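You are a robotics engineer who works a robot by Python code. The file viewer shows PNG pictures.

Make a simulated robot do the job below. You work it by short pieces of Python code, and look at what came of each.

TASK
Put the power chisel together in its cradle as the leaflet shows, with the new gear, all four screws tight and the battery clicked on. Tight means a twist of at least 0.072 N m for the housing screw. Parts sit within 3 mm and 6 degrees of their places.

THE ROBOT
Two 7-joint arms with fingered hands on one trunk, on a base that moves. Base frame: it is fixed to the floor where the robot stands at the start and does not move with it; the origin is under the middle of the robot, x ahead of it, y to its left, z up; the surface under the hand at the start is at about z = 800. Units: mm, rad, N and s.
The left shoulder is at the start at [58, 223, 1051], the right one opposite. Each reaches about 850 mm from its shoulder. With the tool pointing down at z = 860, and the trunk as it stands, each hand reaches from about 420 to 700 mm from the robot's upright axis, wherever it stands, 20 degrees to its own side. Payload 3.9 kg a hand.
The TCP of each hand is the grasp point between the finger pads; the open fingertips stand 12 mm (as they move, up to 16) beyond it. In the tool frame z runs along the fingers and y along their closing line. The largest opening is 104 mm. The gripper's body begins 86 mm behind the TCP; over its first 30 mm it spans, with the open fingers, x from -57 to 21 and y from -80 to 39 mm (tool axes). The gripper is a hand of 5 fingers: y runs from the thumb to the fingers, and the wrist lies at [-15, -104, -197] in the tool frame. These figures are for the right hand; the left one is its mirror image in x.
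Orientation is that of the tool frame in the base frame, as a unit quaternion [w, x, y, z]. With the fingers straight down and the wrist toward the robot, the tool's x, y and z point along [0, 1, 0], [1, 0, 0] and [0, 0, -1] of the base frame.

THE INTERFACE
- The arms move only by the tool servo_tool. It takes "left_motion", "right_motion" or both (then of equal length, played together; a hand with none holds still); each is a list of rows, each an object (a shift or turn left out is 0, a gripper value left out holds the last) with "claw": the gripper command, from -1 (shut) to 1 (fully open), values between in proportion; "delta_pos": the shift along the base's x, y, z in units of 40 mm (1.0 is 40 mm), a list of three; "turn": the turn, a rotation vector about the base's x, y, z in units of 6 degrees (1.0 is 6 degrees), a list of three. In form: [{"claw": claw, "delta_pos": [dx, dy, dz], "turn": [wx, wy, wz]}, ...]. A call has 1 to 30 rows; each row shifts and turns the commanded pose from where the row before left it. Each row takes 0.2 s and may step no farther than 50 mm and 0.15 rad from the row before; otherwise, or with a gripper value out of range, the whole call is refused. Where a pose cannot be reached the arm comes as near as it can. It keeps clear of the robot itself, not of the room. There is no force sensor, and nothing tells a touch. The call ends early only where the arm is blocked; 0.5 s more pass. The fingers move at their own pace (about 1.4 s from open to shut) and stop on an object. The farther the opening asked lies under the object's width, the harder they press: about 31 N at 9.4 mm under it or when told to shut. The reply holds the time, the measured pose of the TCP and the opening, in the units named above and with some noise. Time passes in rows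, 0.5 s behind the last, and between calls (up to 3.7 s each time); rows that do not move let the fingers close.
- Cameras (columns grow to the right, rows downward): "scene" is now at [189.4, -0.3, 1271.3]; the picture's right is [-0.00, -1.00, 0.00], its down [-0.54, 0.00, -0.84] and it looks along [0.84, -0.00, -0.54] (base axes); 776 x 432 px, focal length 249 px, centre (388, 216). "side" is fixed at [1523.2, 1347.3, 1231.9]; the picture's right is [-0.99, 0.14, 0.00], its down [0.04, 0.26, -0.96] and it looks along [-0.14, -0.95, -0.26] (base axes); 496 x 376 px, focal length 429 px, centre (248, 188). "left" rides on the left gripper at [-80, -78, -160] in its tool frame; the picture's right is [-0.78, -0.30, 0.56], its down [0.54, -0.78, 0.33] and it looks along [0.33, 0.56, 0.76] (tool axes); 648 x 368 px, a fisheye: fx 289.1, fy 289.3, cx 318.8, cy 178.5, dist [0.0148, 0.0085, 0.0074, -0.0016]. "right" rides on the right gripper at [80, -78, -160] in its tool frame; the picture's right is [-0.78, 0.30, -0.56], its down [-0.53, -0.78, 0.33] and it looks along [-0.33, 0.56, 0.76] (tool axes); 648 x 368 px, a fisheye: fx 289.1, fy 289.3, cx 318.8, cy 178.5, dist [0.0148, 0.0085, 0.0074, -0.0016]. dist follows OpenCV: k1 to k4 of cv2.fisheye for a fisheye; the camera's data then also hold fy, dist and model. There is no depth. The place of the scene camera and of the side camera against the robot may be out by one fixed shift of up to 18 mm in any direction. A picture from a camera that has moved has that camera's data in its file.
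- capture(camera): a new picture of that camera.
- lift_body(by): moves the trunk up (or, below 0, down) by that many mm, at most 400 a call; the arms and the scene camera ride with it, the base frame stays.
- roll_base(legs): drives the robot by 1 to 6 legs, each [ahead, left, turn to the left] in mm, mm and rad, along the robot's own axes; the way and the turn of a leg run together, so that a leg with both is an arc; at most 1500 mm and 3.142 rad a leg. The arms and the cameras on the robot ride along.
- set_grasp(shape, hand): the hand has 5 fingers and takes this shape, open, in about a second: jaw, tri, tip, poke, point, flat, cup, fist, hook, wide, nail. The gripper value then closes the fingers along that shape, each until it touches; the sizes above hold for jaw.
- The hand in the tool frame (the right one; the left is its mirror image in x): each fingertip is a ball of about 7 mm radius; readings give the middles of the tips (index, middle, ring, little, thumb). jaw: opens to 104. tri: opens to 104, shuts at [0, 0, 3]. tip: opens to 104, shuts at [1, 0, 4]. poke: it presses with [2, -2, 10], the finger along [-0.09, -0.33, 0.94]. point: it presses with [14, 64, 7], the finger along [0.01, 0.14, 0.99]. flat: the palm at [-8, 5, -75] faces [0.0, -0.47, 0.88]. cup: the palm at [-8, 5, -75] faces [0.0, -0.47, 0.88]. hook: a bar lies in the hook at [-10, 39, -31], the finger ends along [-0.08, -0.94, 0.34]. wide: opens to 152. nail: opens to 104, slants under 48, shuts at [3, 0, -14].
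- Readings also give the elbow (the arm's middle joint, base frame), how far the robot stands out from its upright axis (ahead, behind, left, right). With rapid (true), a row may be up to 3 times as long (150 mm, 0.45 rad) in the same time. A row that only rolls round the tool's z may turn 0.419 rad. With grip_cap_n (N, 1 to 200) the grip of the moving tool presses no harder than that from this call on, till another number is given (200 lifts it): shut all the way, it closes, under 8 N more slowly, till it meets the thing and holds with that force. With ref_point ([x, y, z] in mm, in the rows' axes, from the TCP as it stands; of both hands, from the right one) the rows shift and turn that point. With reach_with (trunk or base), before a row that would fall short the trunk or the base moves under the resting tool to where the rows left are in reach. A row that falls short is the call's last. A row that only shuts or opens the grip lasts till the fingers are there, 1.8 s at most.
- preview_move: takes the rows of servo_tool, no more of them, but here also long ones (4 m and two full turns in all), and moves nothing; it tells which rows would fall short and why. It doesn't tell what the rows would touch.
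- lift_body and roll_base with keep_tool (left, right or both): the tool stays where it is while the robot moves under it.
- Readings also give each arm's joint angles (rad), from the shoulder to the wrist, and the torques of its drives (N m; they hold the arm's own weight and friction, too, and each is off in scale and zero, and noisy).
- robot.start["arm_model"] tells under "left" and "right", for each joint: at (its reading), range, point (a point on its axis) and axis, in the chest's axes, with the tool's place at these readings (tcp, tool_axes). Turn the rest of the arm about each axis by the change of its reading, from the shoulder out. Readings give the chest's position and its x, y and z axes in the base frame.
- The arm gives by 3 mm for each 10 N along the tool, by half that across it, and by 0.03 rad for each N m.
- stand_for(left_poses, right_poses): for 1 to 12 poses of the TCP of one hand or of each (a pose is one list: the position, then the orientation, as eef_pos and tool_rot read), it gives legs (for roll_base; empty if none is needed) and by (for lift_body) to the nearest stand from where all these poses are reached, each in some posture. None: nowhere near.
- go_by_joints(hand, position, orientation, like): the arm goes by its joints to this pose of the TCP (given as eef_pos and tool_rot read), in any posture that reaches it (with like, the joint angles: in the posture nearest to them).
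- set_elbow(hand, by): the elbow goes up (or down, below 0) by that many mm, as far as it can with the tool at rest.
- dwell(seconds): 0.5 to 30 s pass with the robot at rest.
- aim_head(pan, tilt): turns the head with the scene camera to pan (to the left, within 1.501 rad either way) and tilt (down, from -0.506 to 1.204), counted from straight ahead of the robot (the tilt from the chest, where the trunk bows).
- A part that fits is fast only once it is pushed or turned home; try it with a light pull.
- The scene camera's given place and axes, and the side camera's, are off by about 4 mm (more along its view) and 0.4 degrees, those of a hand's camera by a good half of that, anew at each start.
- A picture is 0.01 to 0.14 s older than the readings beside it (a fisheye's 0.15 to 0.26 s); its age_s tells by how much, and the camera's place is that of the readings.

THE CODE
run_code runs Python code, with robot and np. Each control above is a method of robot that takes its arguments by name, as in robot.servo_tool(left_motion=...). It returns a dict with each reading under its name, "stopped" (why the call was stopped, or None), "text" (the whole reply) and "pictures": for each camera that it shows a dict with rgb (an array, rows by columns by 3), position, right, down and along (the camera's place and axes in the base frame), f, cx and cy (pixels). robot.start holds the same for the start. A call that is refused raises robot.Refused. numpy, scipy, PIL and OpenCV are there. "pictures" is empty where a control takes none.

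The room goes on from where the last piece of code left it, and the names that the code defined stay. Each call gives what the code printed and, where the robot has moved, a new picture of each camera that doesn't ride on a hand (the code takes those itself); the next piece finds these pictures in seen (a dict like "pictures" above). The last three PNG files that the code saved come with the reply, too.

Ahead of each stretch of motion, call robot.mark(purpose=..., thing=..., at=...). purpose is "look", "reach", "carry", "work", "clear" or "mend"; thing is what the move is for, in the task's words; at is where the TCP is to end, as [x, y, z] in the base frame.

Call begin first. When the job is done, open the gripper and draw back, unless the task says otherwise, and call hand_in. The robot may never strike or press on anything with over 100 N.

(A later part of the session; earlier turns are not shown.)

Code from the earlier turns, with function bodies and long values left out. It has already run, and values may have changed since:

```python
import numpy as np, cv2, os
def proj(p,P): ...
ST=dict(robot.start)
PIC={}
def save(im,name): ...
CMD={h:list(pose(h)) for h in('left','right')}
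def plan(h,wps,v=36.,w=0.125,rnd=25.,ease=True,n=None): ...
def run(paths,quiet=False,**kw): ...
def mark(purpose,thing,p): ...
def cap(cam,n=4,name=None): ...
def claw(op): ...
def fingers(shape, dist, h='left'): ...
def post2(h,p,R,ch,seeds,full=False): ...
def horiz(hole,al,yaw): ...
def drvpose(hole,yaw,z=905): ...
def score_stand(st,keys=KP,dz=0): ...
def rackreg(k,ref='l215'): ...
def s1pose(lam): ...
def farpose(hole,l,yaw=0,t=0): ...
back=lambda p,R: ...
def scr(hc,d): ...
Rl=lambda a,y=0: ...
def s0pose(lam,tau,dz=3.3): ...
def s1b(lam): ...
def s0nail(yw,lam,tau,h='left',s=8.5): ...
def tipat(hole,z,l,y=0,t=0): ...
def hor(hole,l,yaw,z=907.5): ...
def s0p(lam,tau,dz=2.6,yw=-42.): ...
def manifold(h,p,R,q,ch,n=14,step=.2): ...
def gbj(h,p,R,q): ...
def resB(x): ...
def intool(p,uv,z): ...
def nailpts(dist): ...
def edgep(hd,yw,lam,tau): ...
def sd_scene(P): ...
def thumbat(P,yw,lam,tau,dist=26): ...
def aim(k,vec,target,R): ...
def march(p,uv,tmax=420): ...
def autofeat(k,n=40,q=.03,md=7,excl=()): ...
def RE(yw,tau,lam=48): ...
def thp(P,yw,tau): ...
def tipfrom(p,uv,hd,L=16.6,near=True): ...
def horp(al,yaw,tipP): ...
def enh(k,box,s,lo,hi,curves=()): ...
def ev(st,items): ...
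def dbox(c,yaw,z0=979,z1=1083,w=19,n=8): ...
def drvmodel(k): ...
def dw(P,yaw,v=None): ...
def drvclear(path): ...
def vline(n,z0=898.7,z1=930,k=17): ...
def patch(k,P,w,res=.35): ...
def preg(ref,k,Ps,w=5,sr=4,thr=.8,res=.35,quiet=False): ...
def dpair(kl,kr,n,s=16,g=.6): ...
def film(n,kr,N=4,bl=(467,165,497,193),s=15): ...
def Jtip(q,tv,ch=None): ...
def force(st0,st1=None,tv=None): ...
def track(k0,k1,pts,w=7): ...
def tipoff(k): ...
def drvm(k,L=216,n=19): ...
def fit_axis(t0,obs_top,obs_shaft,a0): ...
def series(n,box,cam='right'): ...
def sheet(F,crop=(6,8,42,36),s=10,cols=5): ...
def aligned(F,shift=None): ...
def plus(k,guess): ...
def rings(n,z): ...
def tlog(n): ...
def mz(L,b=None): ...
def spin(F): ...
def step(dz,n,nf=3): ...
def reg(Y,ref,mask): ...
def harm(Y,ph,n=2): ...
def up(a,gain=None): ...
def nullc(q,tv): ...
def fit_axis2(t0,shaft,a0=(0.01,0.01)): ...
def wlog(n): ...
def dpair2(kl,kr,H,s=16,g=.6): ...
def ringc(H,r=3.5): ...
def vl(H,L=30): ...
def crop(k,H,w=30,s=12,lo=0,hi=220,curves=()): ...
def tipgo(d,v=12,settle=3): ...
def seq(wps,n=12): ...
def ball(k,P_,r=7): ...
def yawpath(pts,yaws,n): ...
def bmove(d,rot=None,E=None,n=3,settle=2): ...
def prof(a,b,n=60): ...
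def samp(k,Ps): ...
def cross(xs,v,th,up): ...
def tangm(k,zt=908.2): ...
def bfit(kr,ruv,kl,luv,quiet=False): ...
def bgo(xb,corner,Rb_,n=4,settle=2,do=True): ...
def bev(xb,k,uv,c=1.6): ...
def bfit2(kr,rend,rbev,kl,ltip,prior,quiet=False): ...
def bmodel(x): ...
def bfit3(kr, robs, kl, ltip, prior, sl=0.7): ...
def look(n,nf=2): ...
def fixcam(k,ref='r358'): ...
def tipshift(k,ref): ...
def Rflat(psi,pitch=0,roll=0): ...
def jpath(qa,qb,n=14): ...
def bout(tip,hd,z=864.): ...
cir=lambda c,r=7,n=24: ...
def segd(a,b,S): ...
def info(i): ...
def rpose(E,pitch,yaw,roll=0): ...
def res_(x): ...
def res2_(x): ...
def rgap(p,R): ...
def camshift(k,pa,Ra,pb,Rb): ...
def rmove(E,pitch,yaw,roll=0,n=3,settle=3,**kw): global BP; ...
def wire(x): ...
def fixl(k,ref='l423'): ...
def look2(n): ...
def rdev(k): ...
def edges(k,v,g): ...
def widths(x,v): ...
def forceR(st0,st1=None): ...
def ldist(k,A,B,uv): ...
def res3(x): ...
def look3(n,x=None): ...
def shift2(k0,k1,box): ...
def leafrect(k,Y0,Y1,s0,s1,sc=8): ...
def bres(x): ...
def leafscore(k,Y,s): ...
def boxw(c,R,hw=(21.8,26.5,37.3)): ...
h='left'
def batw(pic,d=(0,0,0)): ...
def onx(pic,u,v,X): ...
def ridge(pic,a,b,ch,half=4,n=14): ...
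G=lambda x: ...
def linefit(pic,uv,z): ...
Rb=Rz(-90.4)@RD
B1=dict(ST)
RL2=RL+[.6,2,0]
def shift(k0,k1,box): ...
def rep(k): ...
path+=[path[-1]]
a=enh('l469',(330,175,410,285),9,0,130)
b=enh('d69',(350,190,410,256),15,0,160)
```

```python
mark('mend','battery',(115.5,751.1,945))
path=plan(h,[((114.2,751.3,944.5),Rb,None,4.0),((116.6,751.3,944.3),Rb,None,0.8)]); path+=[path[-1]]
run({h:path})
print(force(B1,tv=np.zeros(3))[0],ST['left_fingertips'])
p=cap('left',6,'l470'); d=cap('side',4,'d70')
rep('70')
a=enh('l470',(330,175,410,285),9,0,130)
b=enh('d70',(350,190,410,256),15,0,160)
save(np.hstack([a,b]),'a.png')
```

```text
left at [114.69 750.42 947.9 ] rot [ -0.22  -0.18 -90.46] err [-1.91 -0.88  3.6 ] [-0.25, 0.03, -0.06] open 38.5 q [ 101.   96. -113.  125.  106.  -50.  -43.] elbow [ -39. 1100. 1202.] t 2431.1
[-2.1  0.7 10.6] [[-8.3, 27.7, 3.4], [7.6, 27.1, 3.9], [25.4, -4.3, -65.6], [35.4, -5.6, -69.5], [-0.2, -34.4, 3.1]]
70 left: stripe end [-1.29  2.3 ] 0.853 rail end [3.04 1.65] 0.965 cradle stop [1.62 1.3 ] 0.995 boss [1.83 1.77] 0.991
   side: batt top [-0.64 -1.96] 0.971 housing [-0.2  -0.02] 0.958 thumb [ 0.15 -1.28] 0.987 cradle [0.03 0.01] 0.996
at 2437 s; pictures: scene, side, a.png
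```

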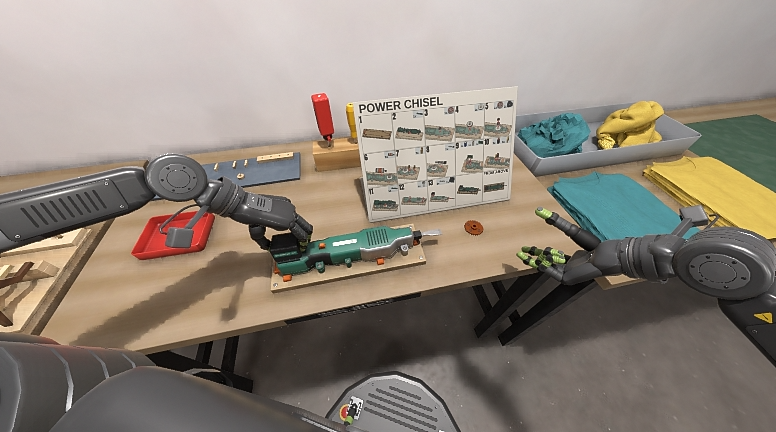

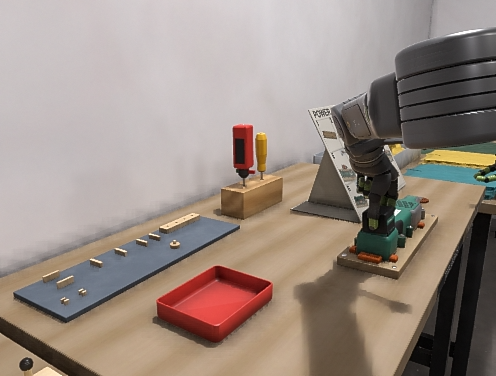

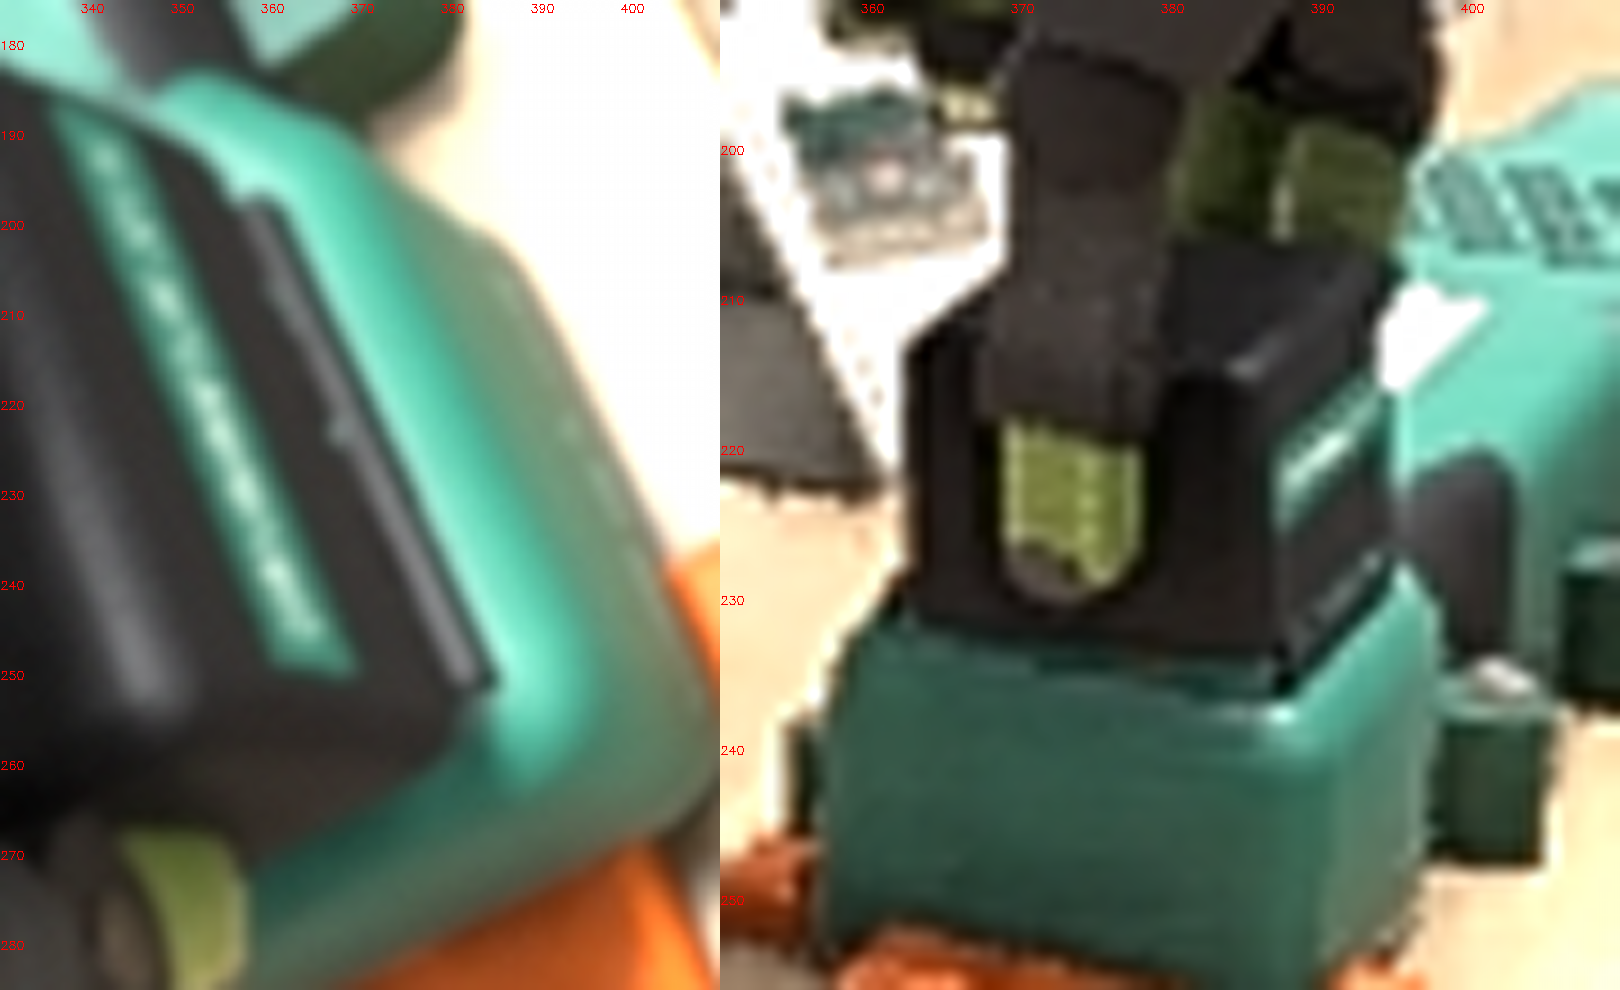

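```python
path=plan(h,[((117.0,751.4,946.3),Rb,None,1.5),((118.2,751.4,946.2),Rb,None,0.6)]); path+=[path[-1]]
run({h:path})
print(force(B1,tv=np.zeros(3))[0],ST['left_fingertips'])
p=cap('left',6,'l471'); d=cap('side',4,'d71')
rep('71')
a=enh('l471',(330,175,410,285),9,0,130)
b=enh('d71',(350,190,410,256),15,0,160)
save(np.hstack([a,b]),'a.png')
```

```text
left at [116.54 750.47 947.3 ] rot [ -0.22  -0.18 -90.46] err [-1.66 -0.93  1.1 ] [-0.25, 0.03, -0.06] open 38.3 q [ 100.   96. -113.  125.  107.  -50.  -43.] elbow [ -39. 1100. 1202.] t 2440.0
[-5.4 -2.7  3.4] [[-9.1, 26.9, 3.4], [7.6, 27.1, 3.9], [25.4, -4.3, -65.6], [35.4, -5.6, -69.5], [-1.5, -33.9, 4.0]]
71 left: stripe end [2.63 1.78] 0.992 rail end [2.46 0.91] 0.994 cradle stop [ 2.35 -0.09] 0.993 boss [1.69 0.61] 0.994
   side: batt top [-0.75 -0.08] 0.982 housing [-0.6  -0.08] 0.977 thumb [-0.35 -0.71] 0.977 cradle [-0.02 -0.04] 0.992
at 2446 s; pictures: scene, side, a.png
```

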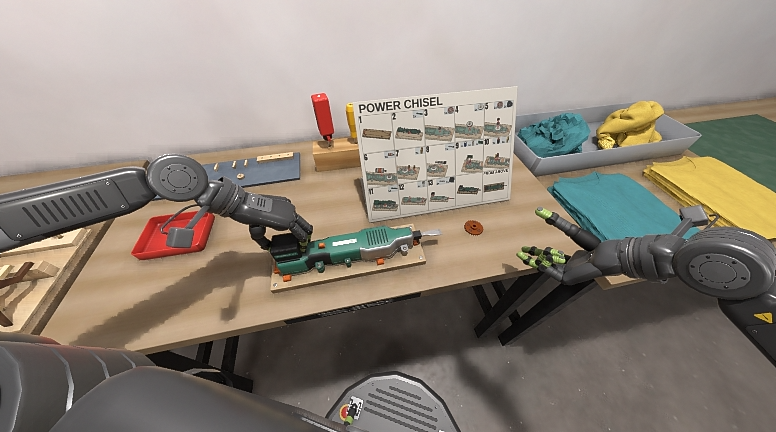

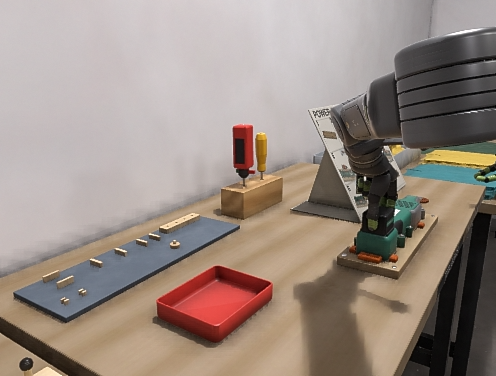

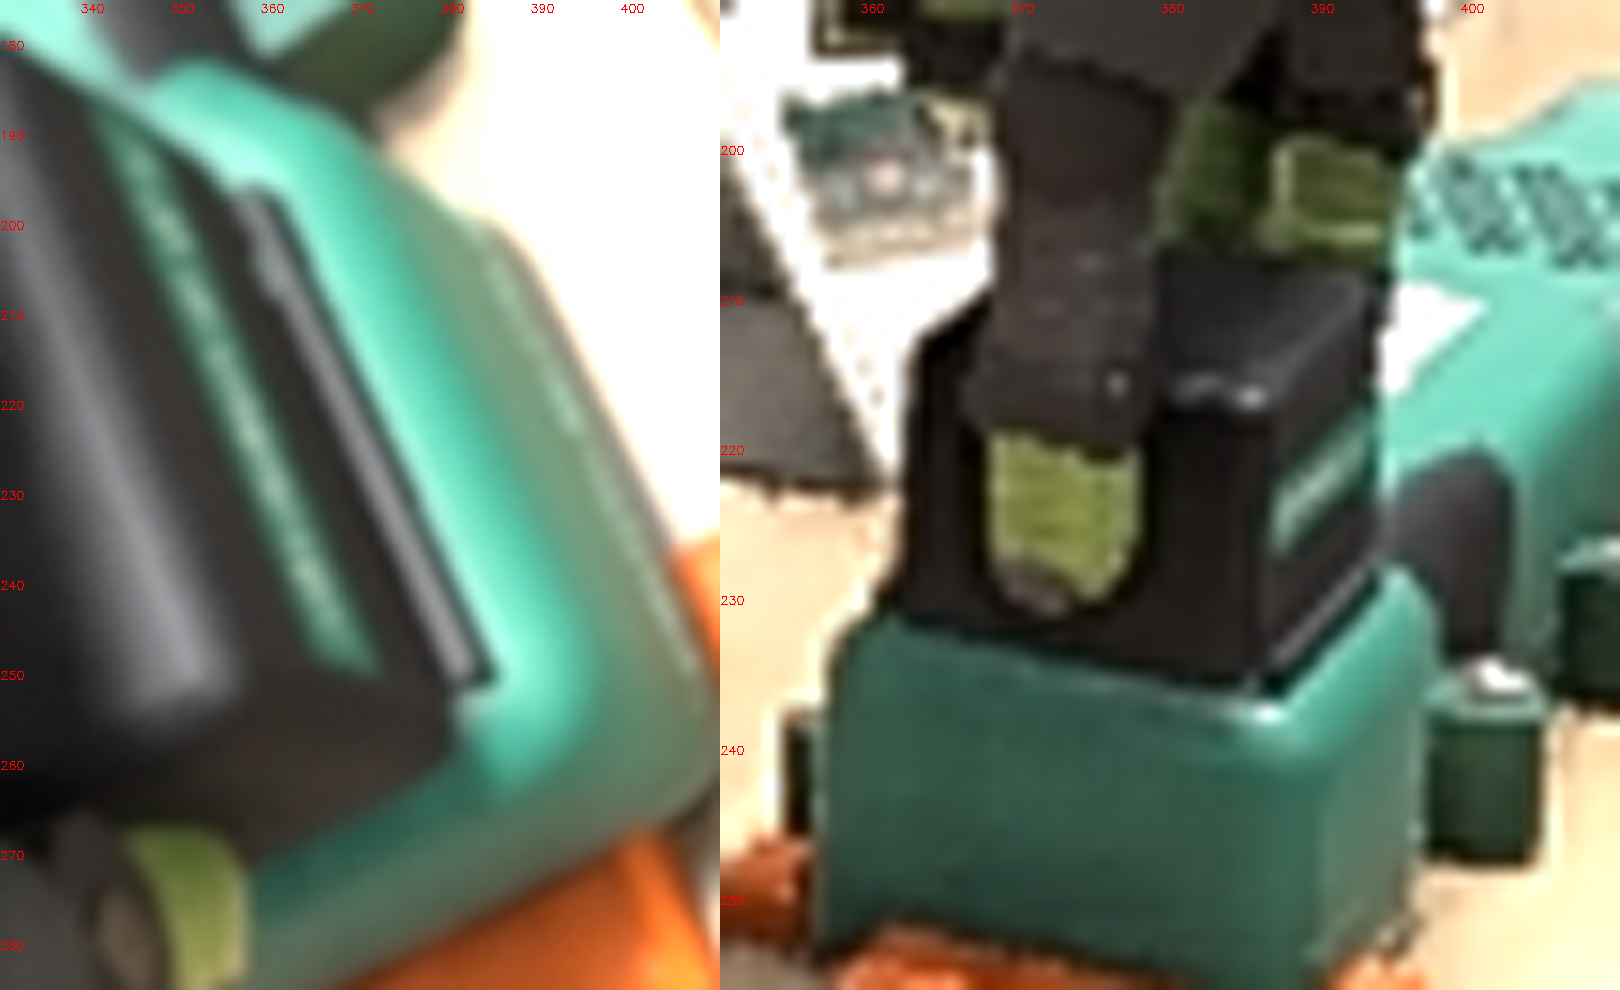

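```python
mark('work','battery',(116,751.2,946))
path=plan(h,[((116.6,751.3,944),Rb,None,2.0),((115.9,751.2,936.3),Rb,None,2.5)]); path+=[path[-1]]
run({h:path})
print(force(B1,tv=np.zeros(3))[0],ST['left_fingertips'])
p=cap('left',6,'l472'); d=cap('side',4,'d72')
rep('72')
a=enh('l472',(330,175,410,285),9,0,130)
b=enh('d72',(350,190,410,256),15,0,160)
save(np.hstack([a,b]),'a.png')
```

```text
left at [115.4  749.04 944.6 ] rot [  0.09  -0.74 -90.46] err [-0.5  -2.16  8.3 ] [-0.41, -0.53, -0.06] open 39.1 q [ 100.   96. -113.  125.  106.  -49.  -43.] elbow [ -39. 1100. 1202.] t 2447.9
[-1.6  1.3 22.8] [[-9.1, 26.9, 3.4], [8.4, 27.0, 3.9], [25.4, -4.3, -65.6], [35.4, -5.6, -69.5], [-0.1, -34.5, 3.0]]
72 left: stripe end [1.28 2.42] 0.995 rail end [1.44 1.35] 0.993 cradle stop [2.42 0.34] 0.991 boss [1.53 0.54] 0.994
   side: batt top [-0.79 -0.05] 0.989 housing [-0.57 -0.08] 0.98 thumb [-0.7 -0.1] 0.986 cradle [-0.02 -0.01] 0.995
at 2454 s; pictures: scene, side, a.png
```

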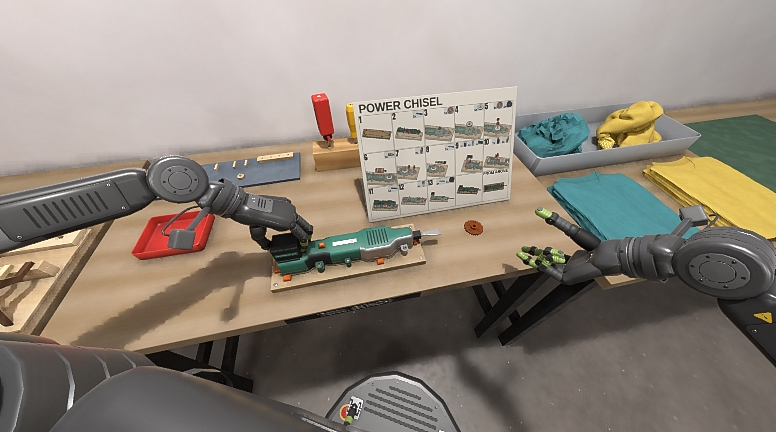

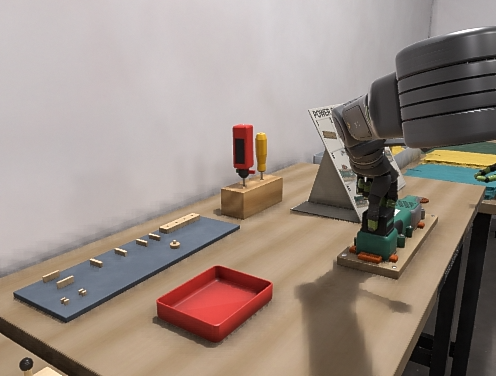

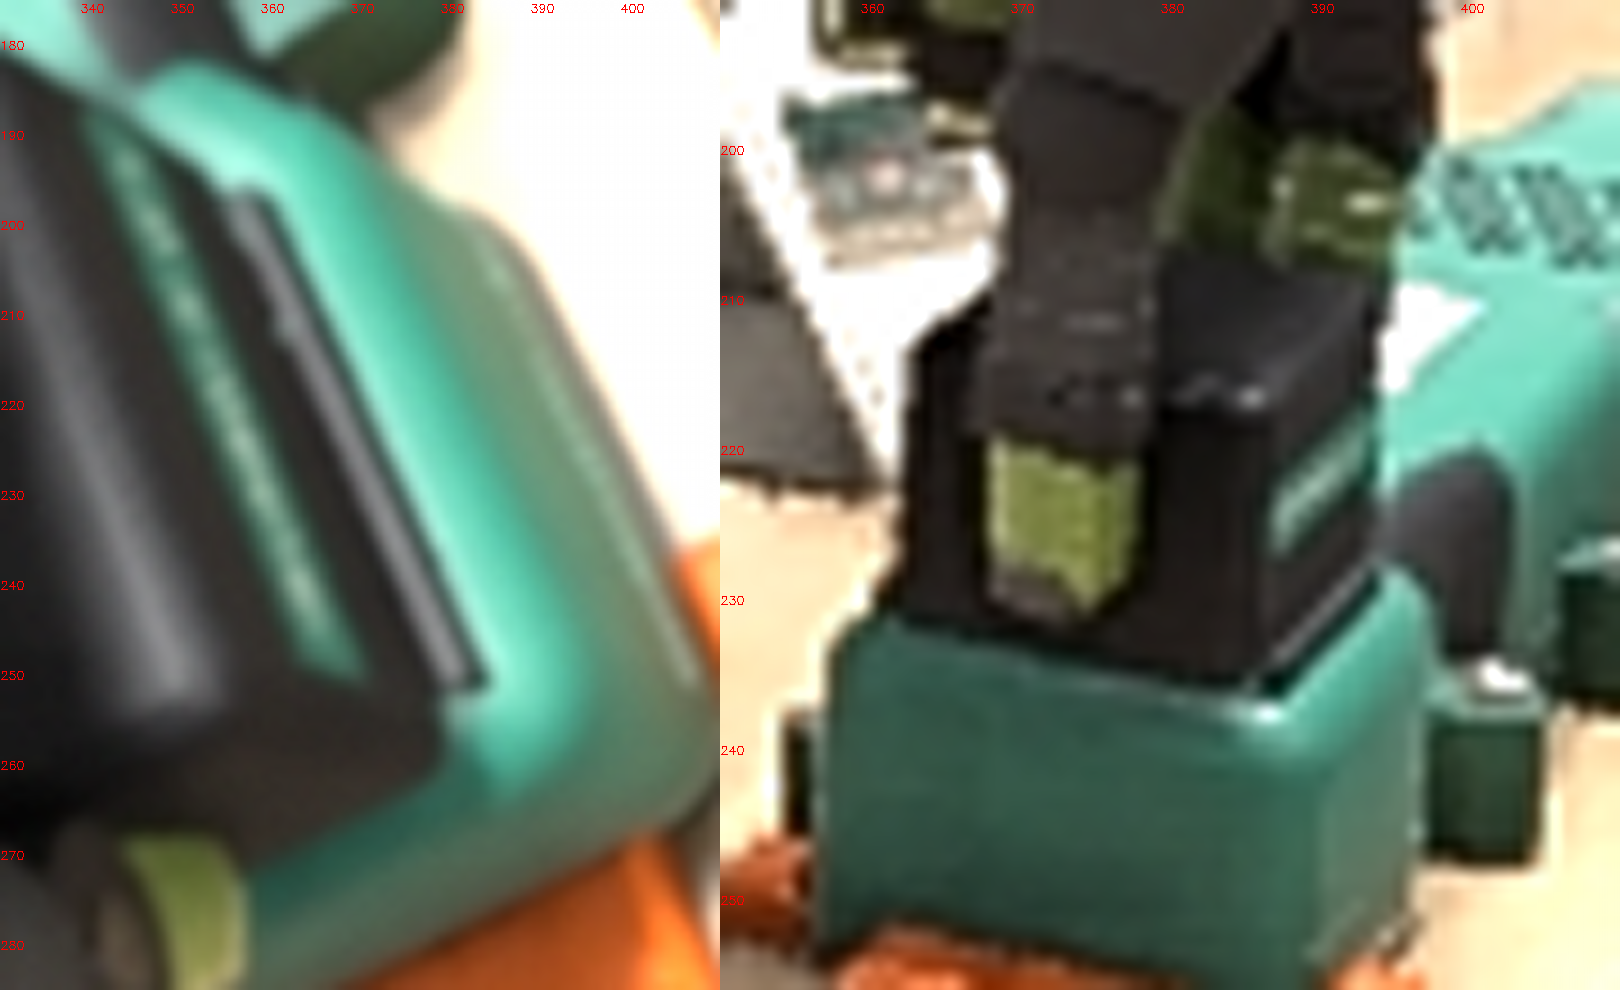

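```python
mark('work','battery',(115.7,750.9,949))
path=plan(h,[((115.7,750.9,946),Rb,None,4.0),((115.6,750.8,950.3),Rb,None,1.5)]); path+=[path[-1]]
run({h:path})
print(force(B1,tv=np.zeros(3))[0],ST['left_fingertips'])
p=cap('left',6,'l473'); d=cap('side',4,'d73')
rep('73')
a=enh('l473',(330,175,410,285),9,0,130)
b=enh('d73',(350,190,410,256),15,0,160)
save(np.hstack([a,b]),'a.png')
```

```text
left at [116.02 750.   946.7 ] rot [ -0.17  -0.06 -90.46] err [ 0.42 -0.8  -3.6 ] [-0.15, 0.07, -0.06] open 38.2 q [ 100.   97. -112.  125.  106.  -50.  -43.] elbow [ -41. 1099. 1202.] t 2456.1
[ 1.2 -4.9 -6.9] [[-9.1, 26.9, 3.4], [7.8, 28.0, 4.3], [25.4, -4.3, -65.6], [35.4, -5.6, -69.5], [0.1, -33.5, 3.0]]
73 left: stripe end [1.58 2.19] 0.995 rail end [1.35 1.17] 0.994 cradle stop [1.64 0.3 ] 0.992 boss [0.99 1.25] 0.994
   side: batt top [-0.77 -0.05] 0.989 housing [-0.6 -0.1] 0.979 thumb [-0.4  -0.74] 0.986 cradle [-0.02 -0.02] 0.994
at 2462 s; pictures: scene, side, a.png
```

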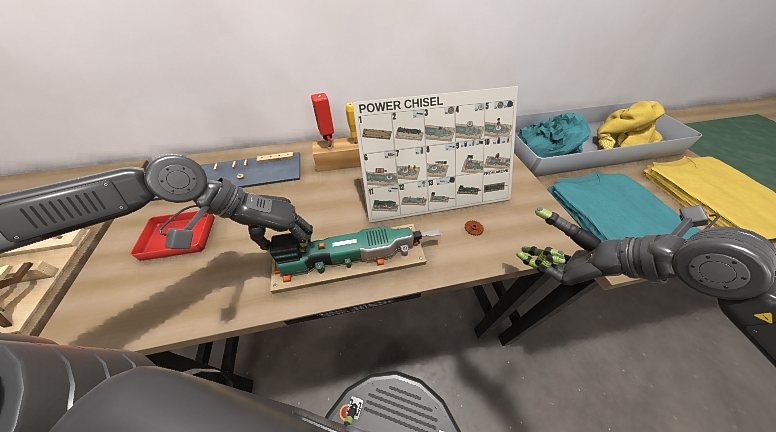

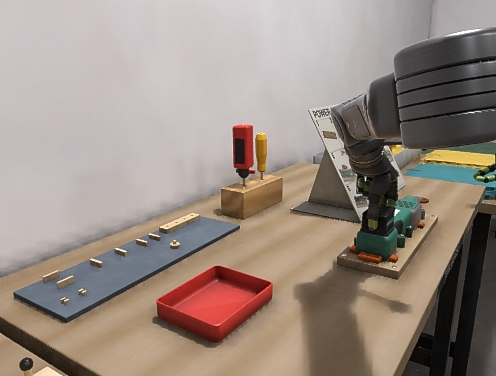

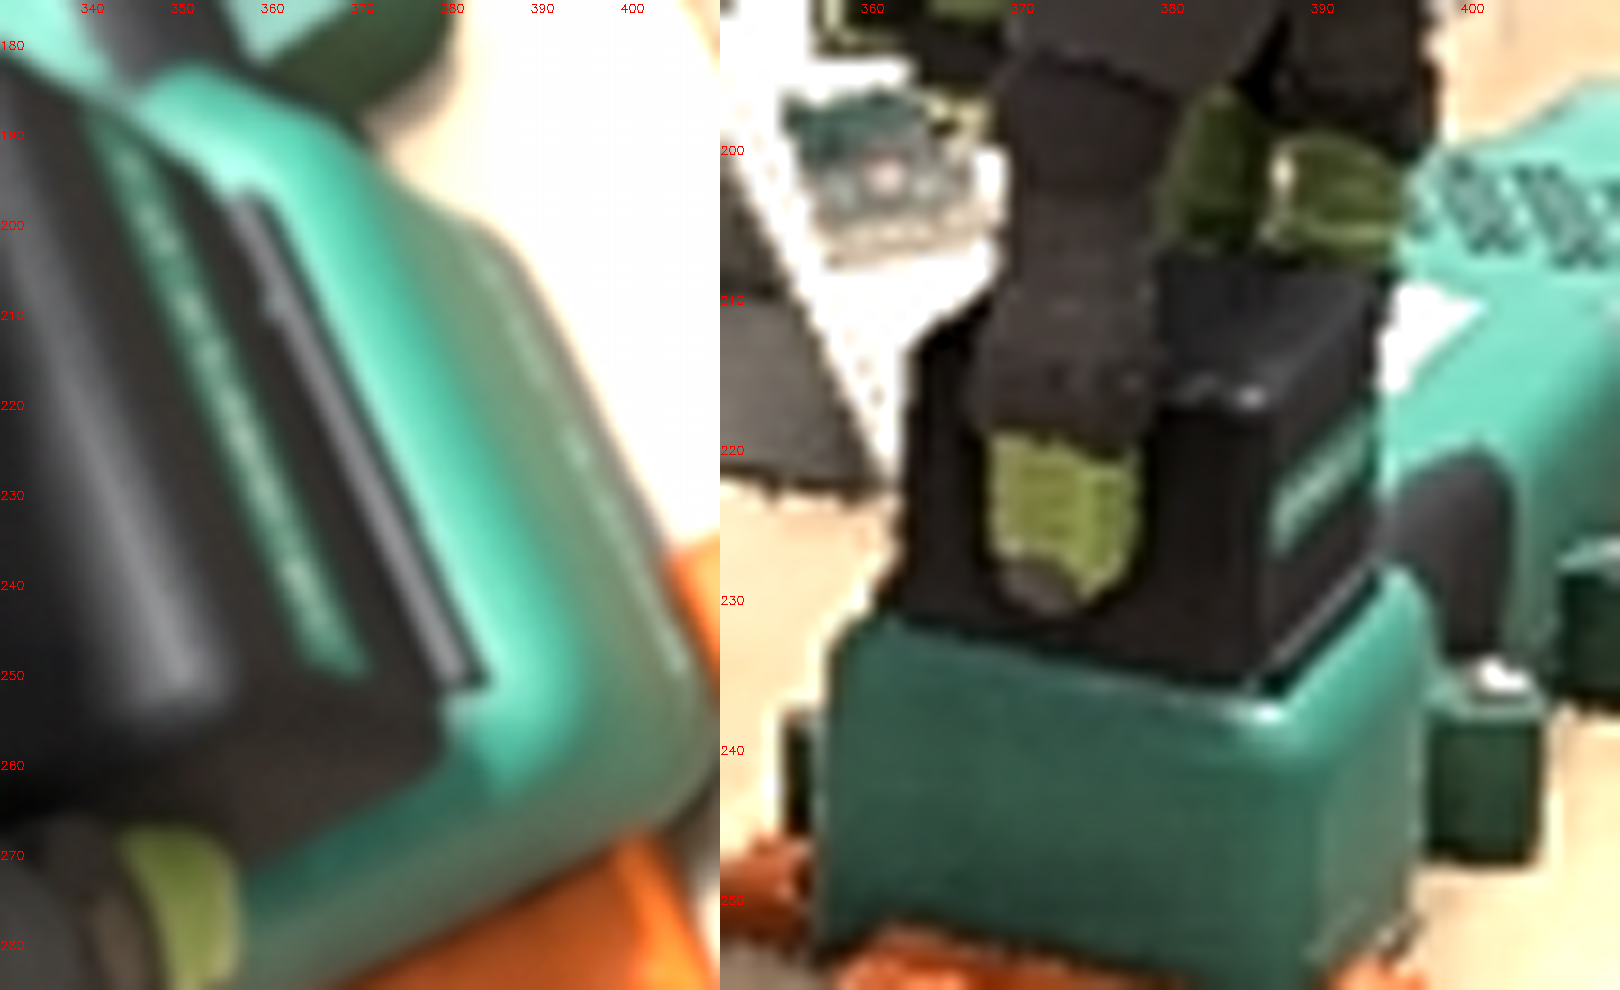

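```python
def sh2(k0,k1,box,init):
    a=np.log(cv2.cvtColor(PIC[k0]['rgb'].astype(np.float32),cv2.COLOR_RGB2GRAY)+15); b=np.log(cv2.cvtColor(PIC[k1]['rgb'].astype(np.float32),cv2.COLOR_RGB2GRAY)+15)
    t=a[box[1]:box[3],box[0]:box[2]].copy(); Wm=np.array([[1,0,box[0]+init[0]],[0,1,box[1]+init[1]]],np.float32)
    cc,Wm=cv2.findTransformECC(t,b,Wm,cv2.MOTION_TRANSLATION,(3,100,1e-6),None,3)
    return np.array([Wm[0,2]-box[0],Wm[1,2]-box[1]]).round(2),round(cc,3)
bx=(381,212,392,228)
for k,i in(('d61',(1,-10)),('d62',(-1,-2)),('d66',(0,0)),('d68',(0,-3))): print(k,sh2('d73',k,bx,i))
D=PIC['d73']; c0=np.array([93,770,950.]); print('px per mm z',proj(D,np.array([c0+[0,0,1]]))-proj(D,np.array([c0])),'y',proj(D,np.array([c0+[0,1,0]]))-proj(D,np.array([c0])),'x',proj(D,np.array([c0+[1,0,0]]))-proj(D,np.array([c0])))
dd=cap('side',12,'d74')
save(np.hstack([enh('d74',(352,205,402,250),16,0,90),enh('d68',(352,205,402,250),16,0,90)]),'a.png')
ss=cap('scene',8,'s62'); save(np.hstack([enh('s62',(255,215,335,285),10,0,130),enh('s62',(420,172,500,242),10,0,230)]),'b.png')
```

```text
d61 (array([ 1.68, -8.73], dtype=float32), 0.989)
d62 (array([-0.53, -1.61], dtype=float32), 0.985)
d66 (array([0.63, 0.04], dtype=float32), 0.986)
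d68 (array([ 0.94, -2.86], dtype=float32), 0.993)
px per mm z [[ 0.05 -0.52]] y [[-0.16  0.16]] x [[-0.56 -0.11]]
at 2474 s; pictures: a.png, b.png
```

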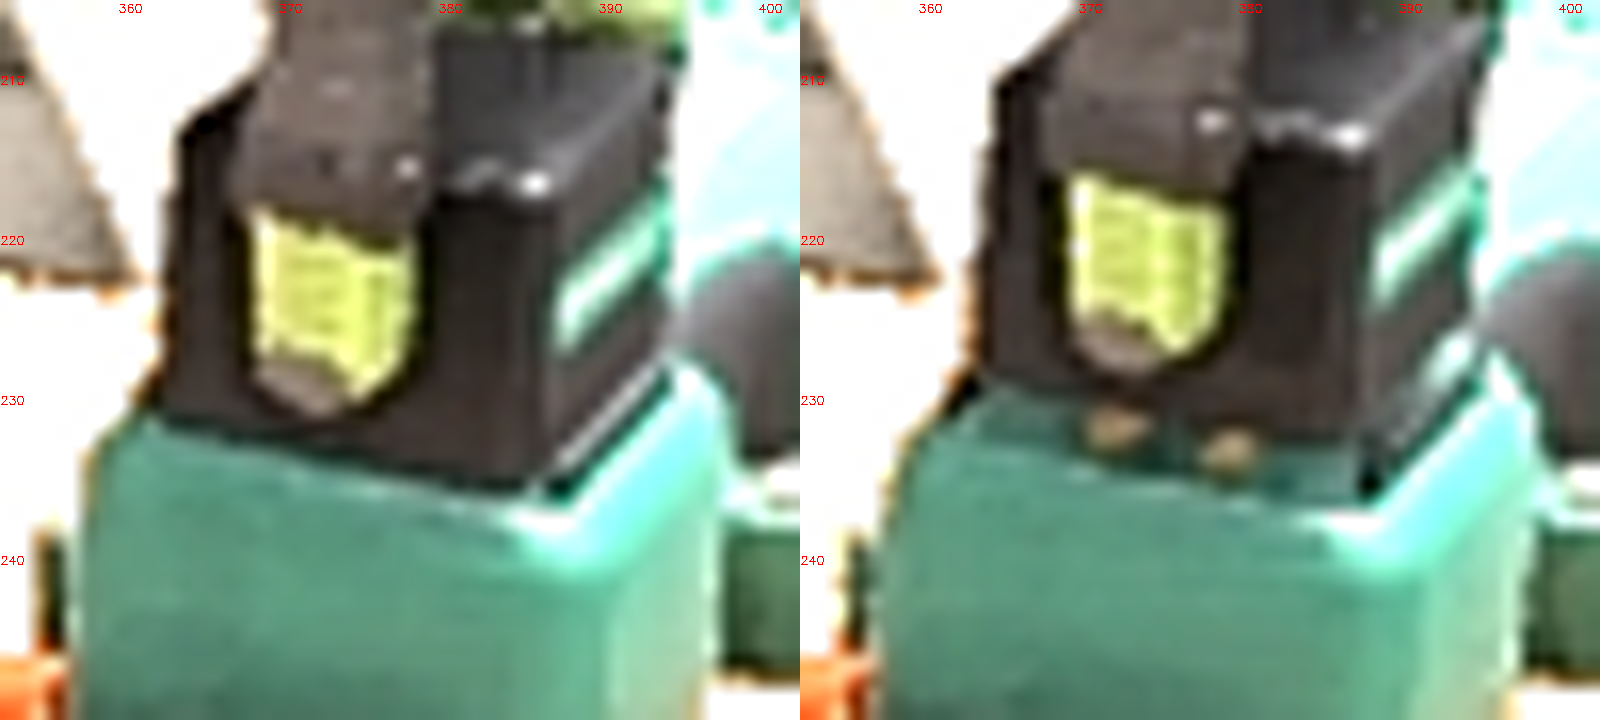

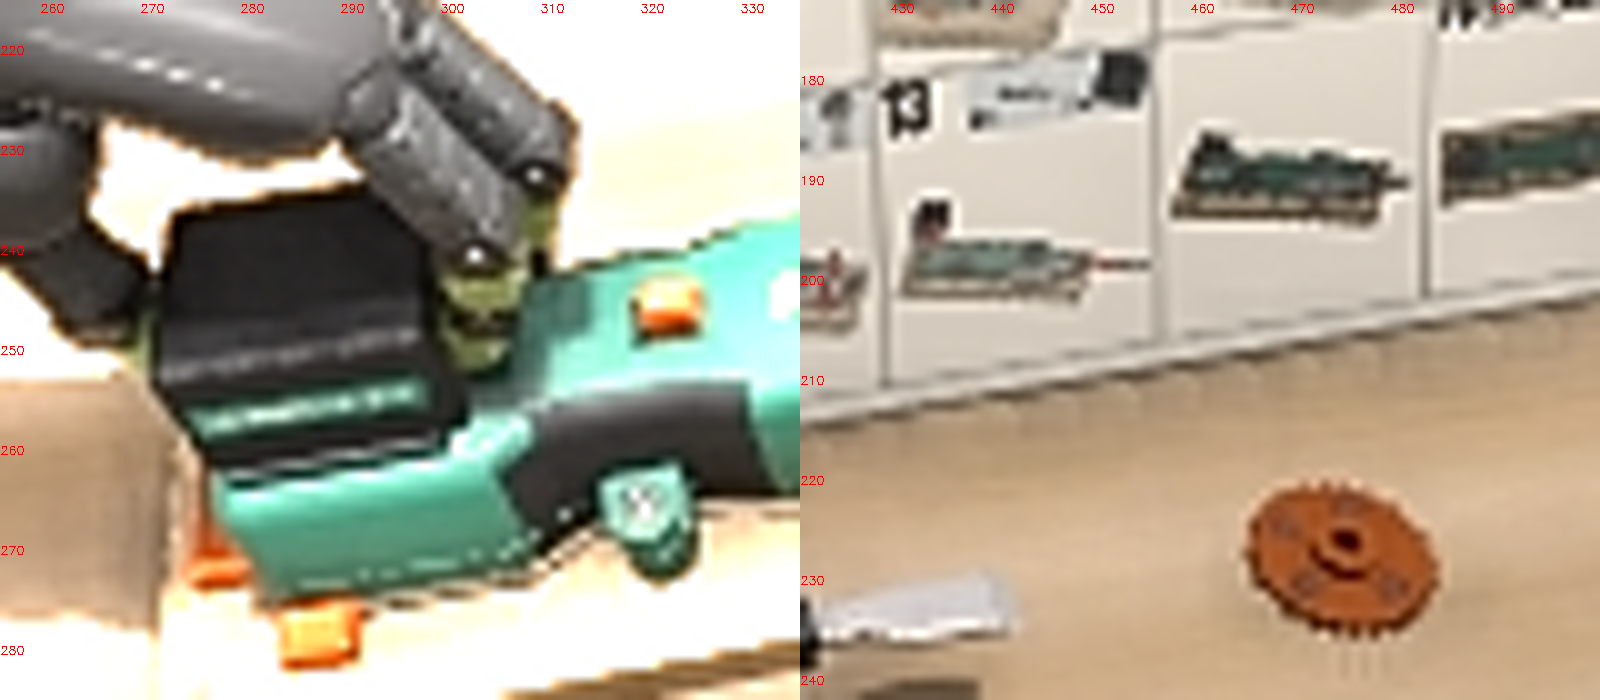

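```python
mark('work','battery',(115.4,751,975))
c0=CMD[h][0].copy(); a1=np.array([115.6,750.6,947.5])
path=[(np.array([115.6,750.7,948.5]),Rb,claw(36)),(a1,Rb,claw(46)),(a1,Rb,claw(56)),(a1,Rb,claw(66)),(a1,Rb,claw(68))]
run({h:path},grip_cap_n=40)
print(ST['left_fingertips'])
```

```text
left at [114.83 750.41 945.2 ] rot [ -0.05  -0.12 -90.46] err [-0.77 -0.19 -2.3 ] [-0.11, -0.04, -0.06] open 70.3 q [ 100.   97. -112.  125.  106.  -50.  -43.] elbow [ -40. 1097. 1202.] t 2476.4
[[-8.7, 41.1, 4.0], [8.3, 41.6, 4.4], [25.2, -6.6, -56.1], [35.6, -7.9, -62.2], [-0.3, -41.9, 3.1]]
at 2477 s; pictures: scene, side
```

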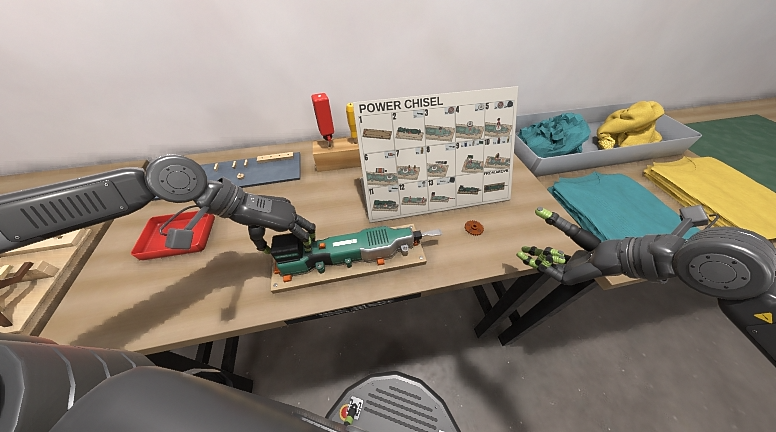

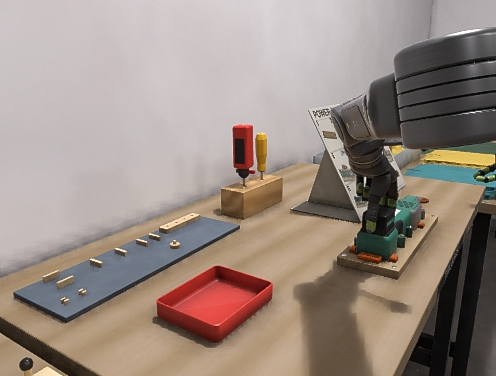

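```python
print('unloaded force reading',force(B1,tv=np.zeros(3))[0])
cap('left',6,'l474'); cap('side',8,'d75')
path=plan(h,[((115.5,750.8,980),Rb,None,12),((115.5,751,985),Rb,claw(40),3),((115.5,751,981),Rb,-1,1)]); path+=[path[-1]]
print([(round(p_[2],1),round((c_+1)*52)) for p_,R_,c_ in path])
run({h:path})
B2=dict(ST); print(ST['left_fingertips'])
p=cap('left',6,'l475'); d=cap('side',8,'d76')
print(sh2('d73','d76',(381,219,392,232),(0,0)))
a=enh('l475',(300,160,430,300),6,0,130,[boxw((115.4,751.5,924),np.eye(3)),RL2])
b=enh('d76',(350,190,410,246),15,0,120)
save(np.hstack([a,b]),'a.png')
```

```text
unloaded force reading [ 0.   0.7 -0.2]
[(np.float64(951.7), 68), (np.float64(962.2), 68), (np.float64(973.7), 67), (np.float64(981.1), 59), (np.float64(983.9), 44), (np.float64(984.2), 32), (np.float64(983.2), 22), (np.float64(982.2), 12), (np.float64(981.4), 4), (np.float64(981.0), 0), (np.float64(981.0), 0)]
left at [115.51 752.5  979.4 ] rot [ -0.05  -0.12 -90.46] err [ 0.01  1.5  -1.6 ] [-0.11, -0.04, -0.06] open 0.0 q [ 102.   98. -107.  126.  108.  -56.  -41.] elbow [ -48. 1102. 1202.] t 2490.7
[[-9.0, 4.0, 3.9], [9.8, 0.6, 1.4], [24.6, -7.4, -58.5], [35.7, -8.3, -65.1], [-0.3, 1.5, 0.9]]
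(array([0.3 , 0.08], dtype=float32), 0.962)
at 2498 s; pictures: scene, side, a.png
```

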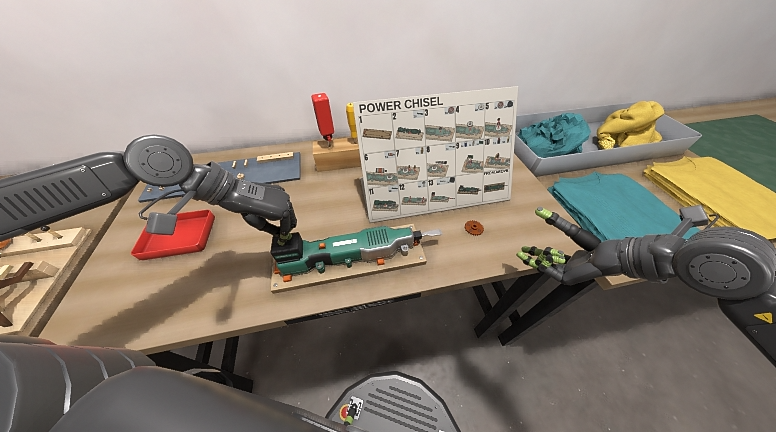

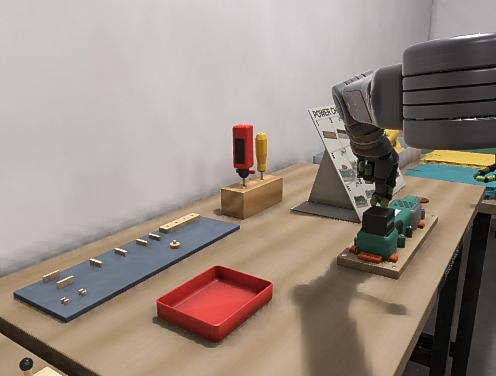

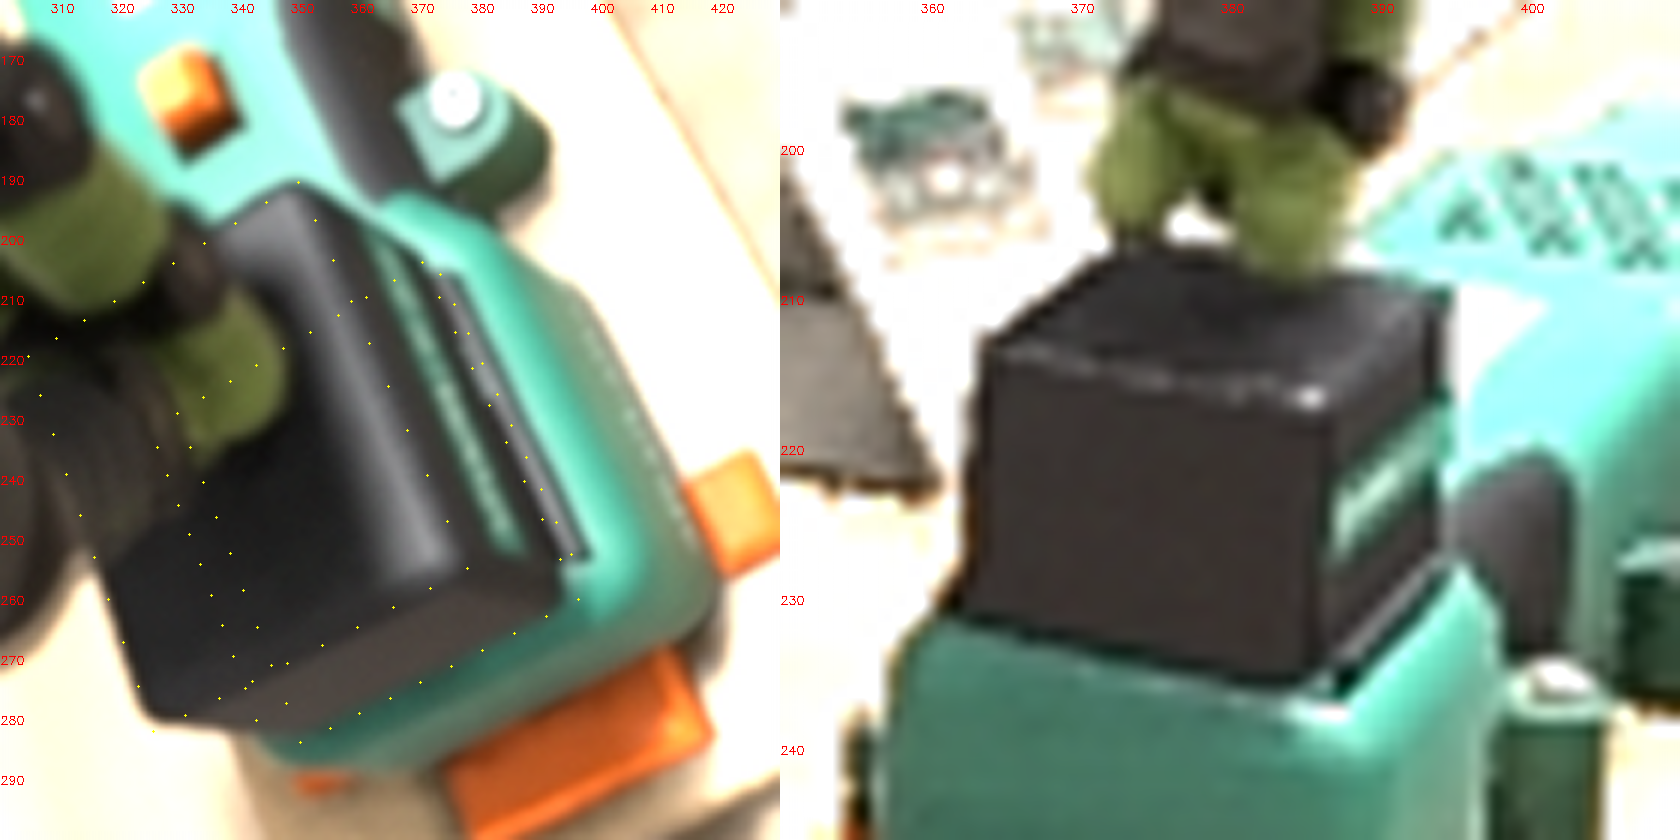

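```python
mark('work','battery',(115.5,751.5,972))
path=plan(h,[((115.5,751.3,974),Rb,None,4),((115.5,751.3,958),Rb,None,3)]); path+=[path[-1]]
run({h:path})
print(force(B2,tv=np.array([0,0,10.]))[0],ST['left_fingertips'])
p=cap('left',6,'l476'); d=cap('side',8,'d77')
print('battery',sh2('d76','d77',(378,213,392,232),(0,0)),'housing',sh2('d76','d77',(380,236,406,249),(0,0)))
a=enh('l476',(300,160,430,300),6,0,130)
b=enh('d77',(350,190,410,246),15,0,120)
save(np.hstack([a,b]),'a.png')
```

```text
left at [113.46 747.01 967.7 ] rot [  0.41  -0.32 -90.46] err [-2.04 -4.29  9.7 ] [0.06, -0.47, -0.06] open 0.0 q [ 100.   97. -108.  126.  107.  -53.  -41.] elbow [ -40. 1098. 1205.] t 2501.6
[-3.8 -4.1 24. ] [[-3.0, -13.7, -4.7], [10.0, -13.9, -5.8], [25.2, -3.8, -64.2], [37.1, -5.7, -69.6], [0.5, 22.0, -10.5]]
battery (array([0.08, 0.08], dtype=float32), 0.958) housing (array([ 0.03, -0.05], dtype=float32), 0.966)
at 2509 s; pictures: scene, side, a.png
```

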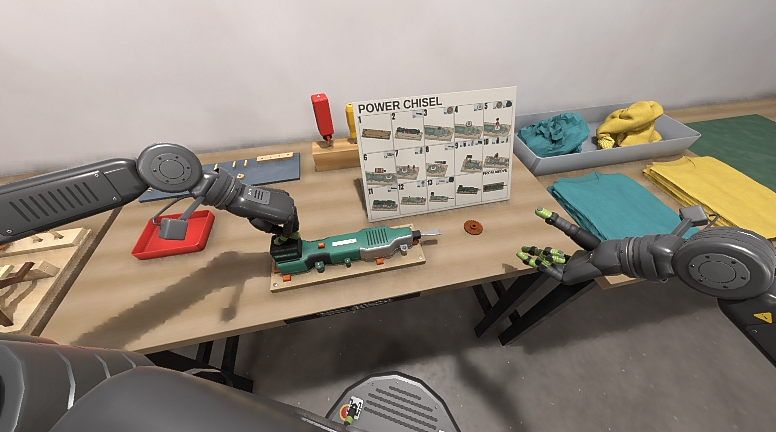

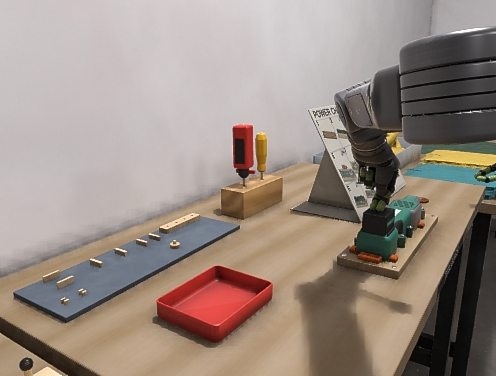

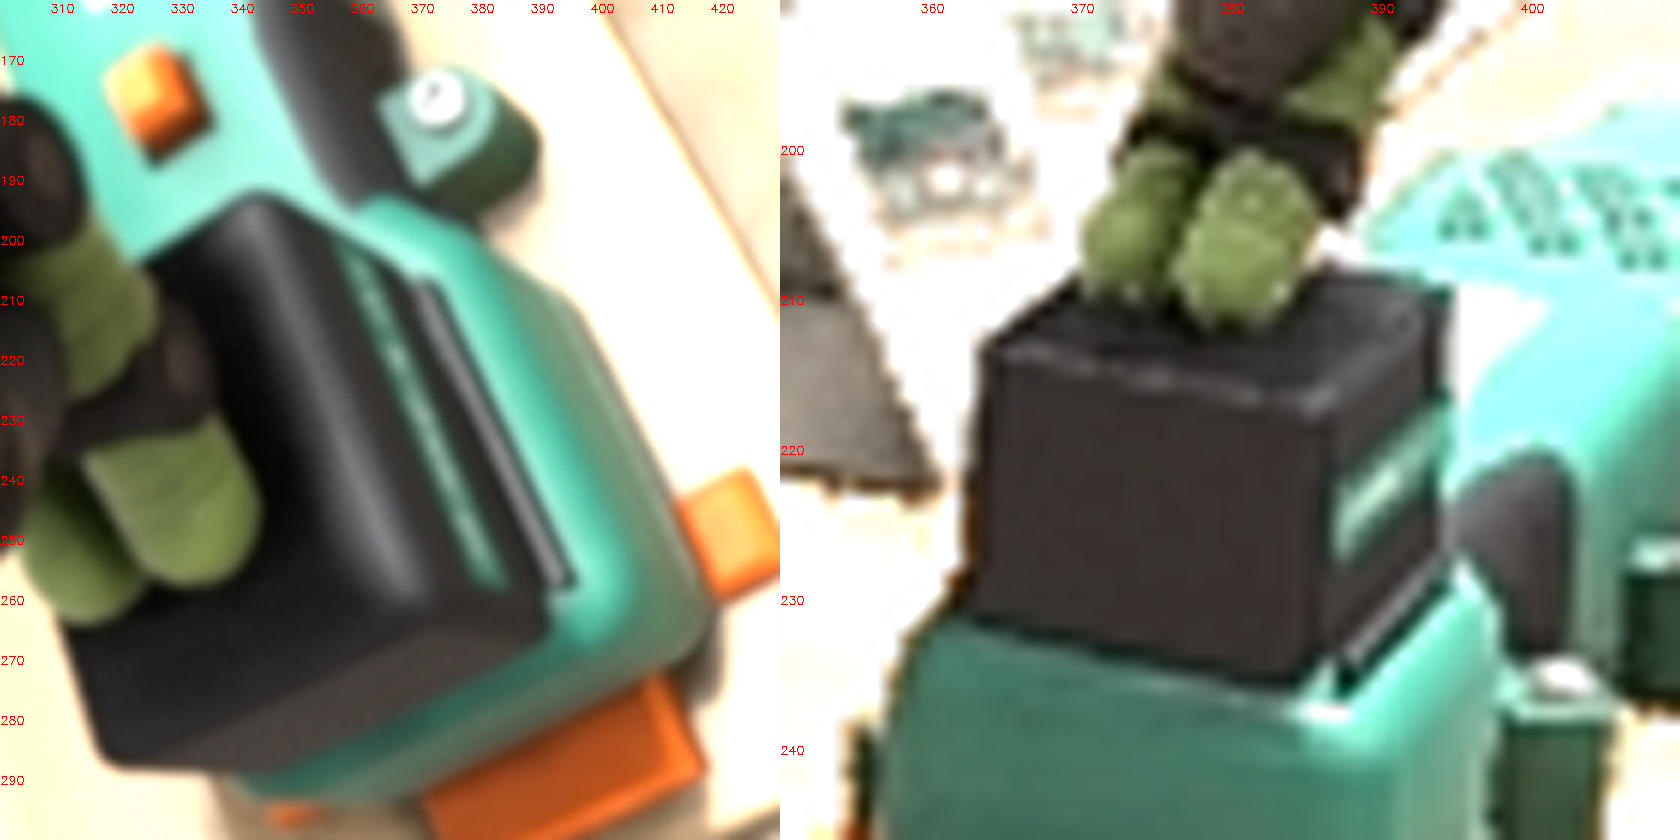

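```python
def relpose(k,st_ab,ra_ab):
    P=PIC[k]; st=ridge(P,*st_ab,G); ra=ridge(P,*ra_ab,lambda x:x[...,0],2.0)
    print(k,'stripe',linefit(P,st,946),'| rail',linefit(P,ra,928))
relpose('l466',((339,188),(365,246)),((354.5,196),(378,248)))
relpose('l473',((340,189),(366,248)),((356,197),(380,250)))
relpose('l475',((361.5,201),(384.5,251)),((373,206),(394.5,252)))
relpose('l476',((356,201),(380.5,256)),((368.5,207),(392,256)))
a=enh('l475',(345,185,415,275),11,0,130); b=enh('l476',(342,187,412,277),11,0,130)
save(np.hstack([a,b]),'a.png')
```

```text
l466 stripe X at Y750 92.25 yaw 0.56 rms 0.06 | rail X at Y750 90.84 yaw 0.63 rms 0.03
l473 stripe X at Y750 91.61 yaw -0.60 rms 0.06 | rail X at Y750 90.22 yaw 0.43 rms 0.04
l475 stripe X at Y750 92.27 yaw -1.23 rms 0.05 | rail X at Y750 91.04 yaw 0.71 rms 0.15
l476 stripe X at Y750 92.15 yaw -0.95 rms 0.04 | rail X at Y750 90.75 yaw 1.04 rms 0.05
at 2509 s; pictures: a.png
```

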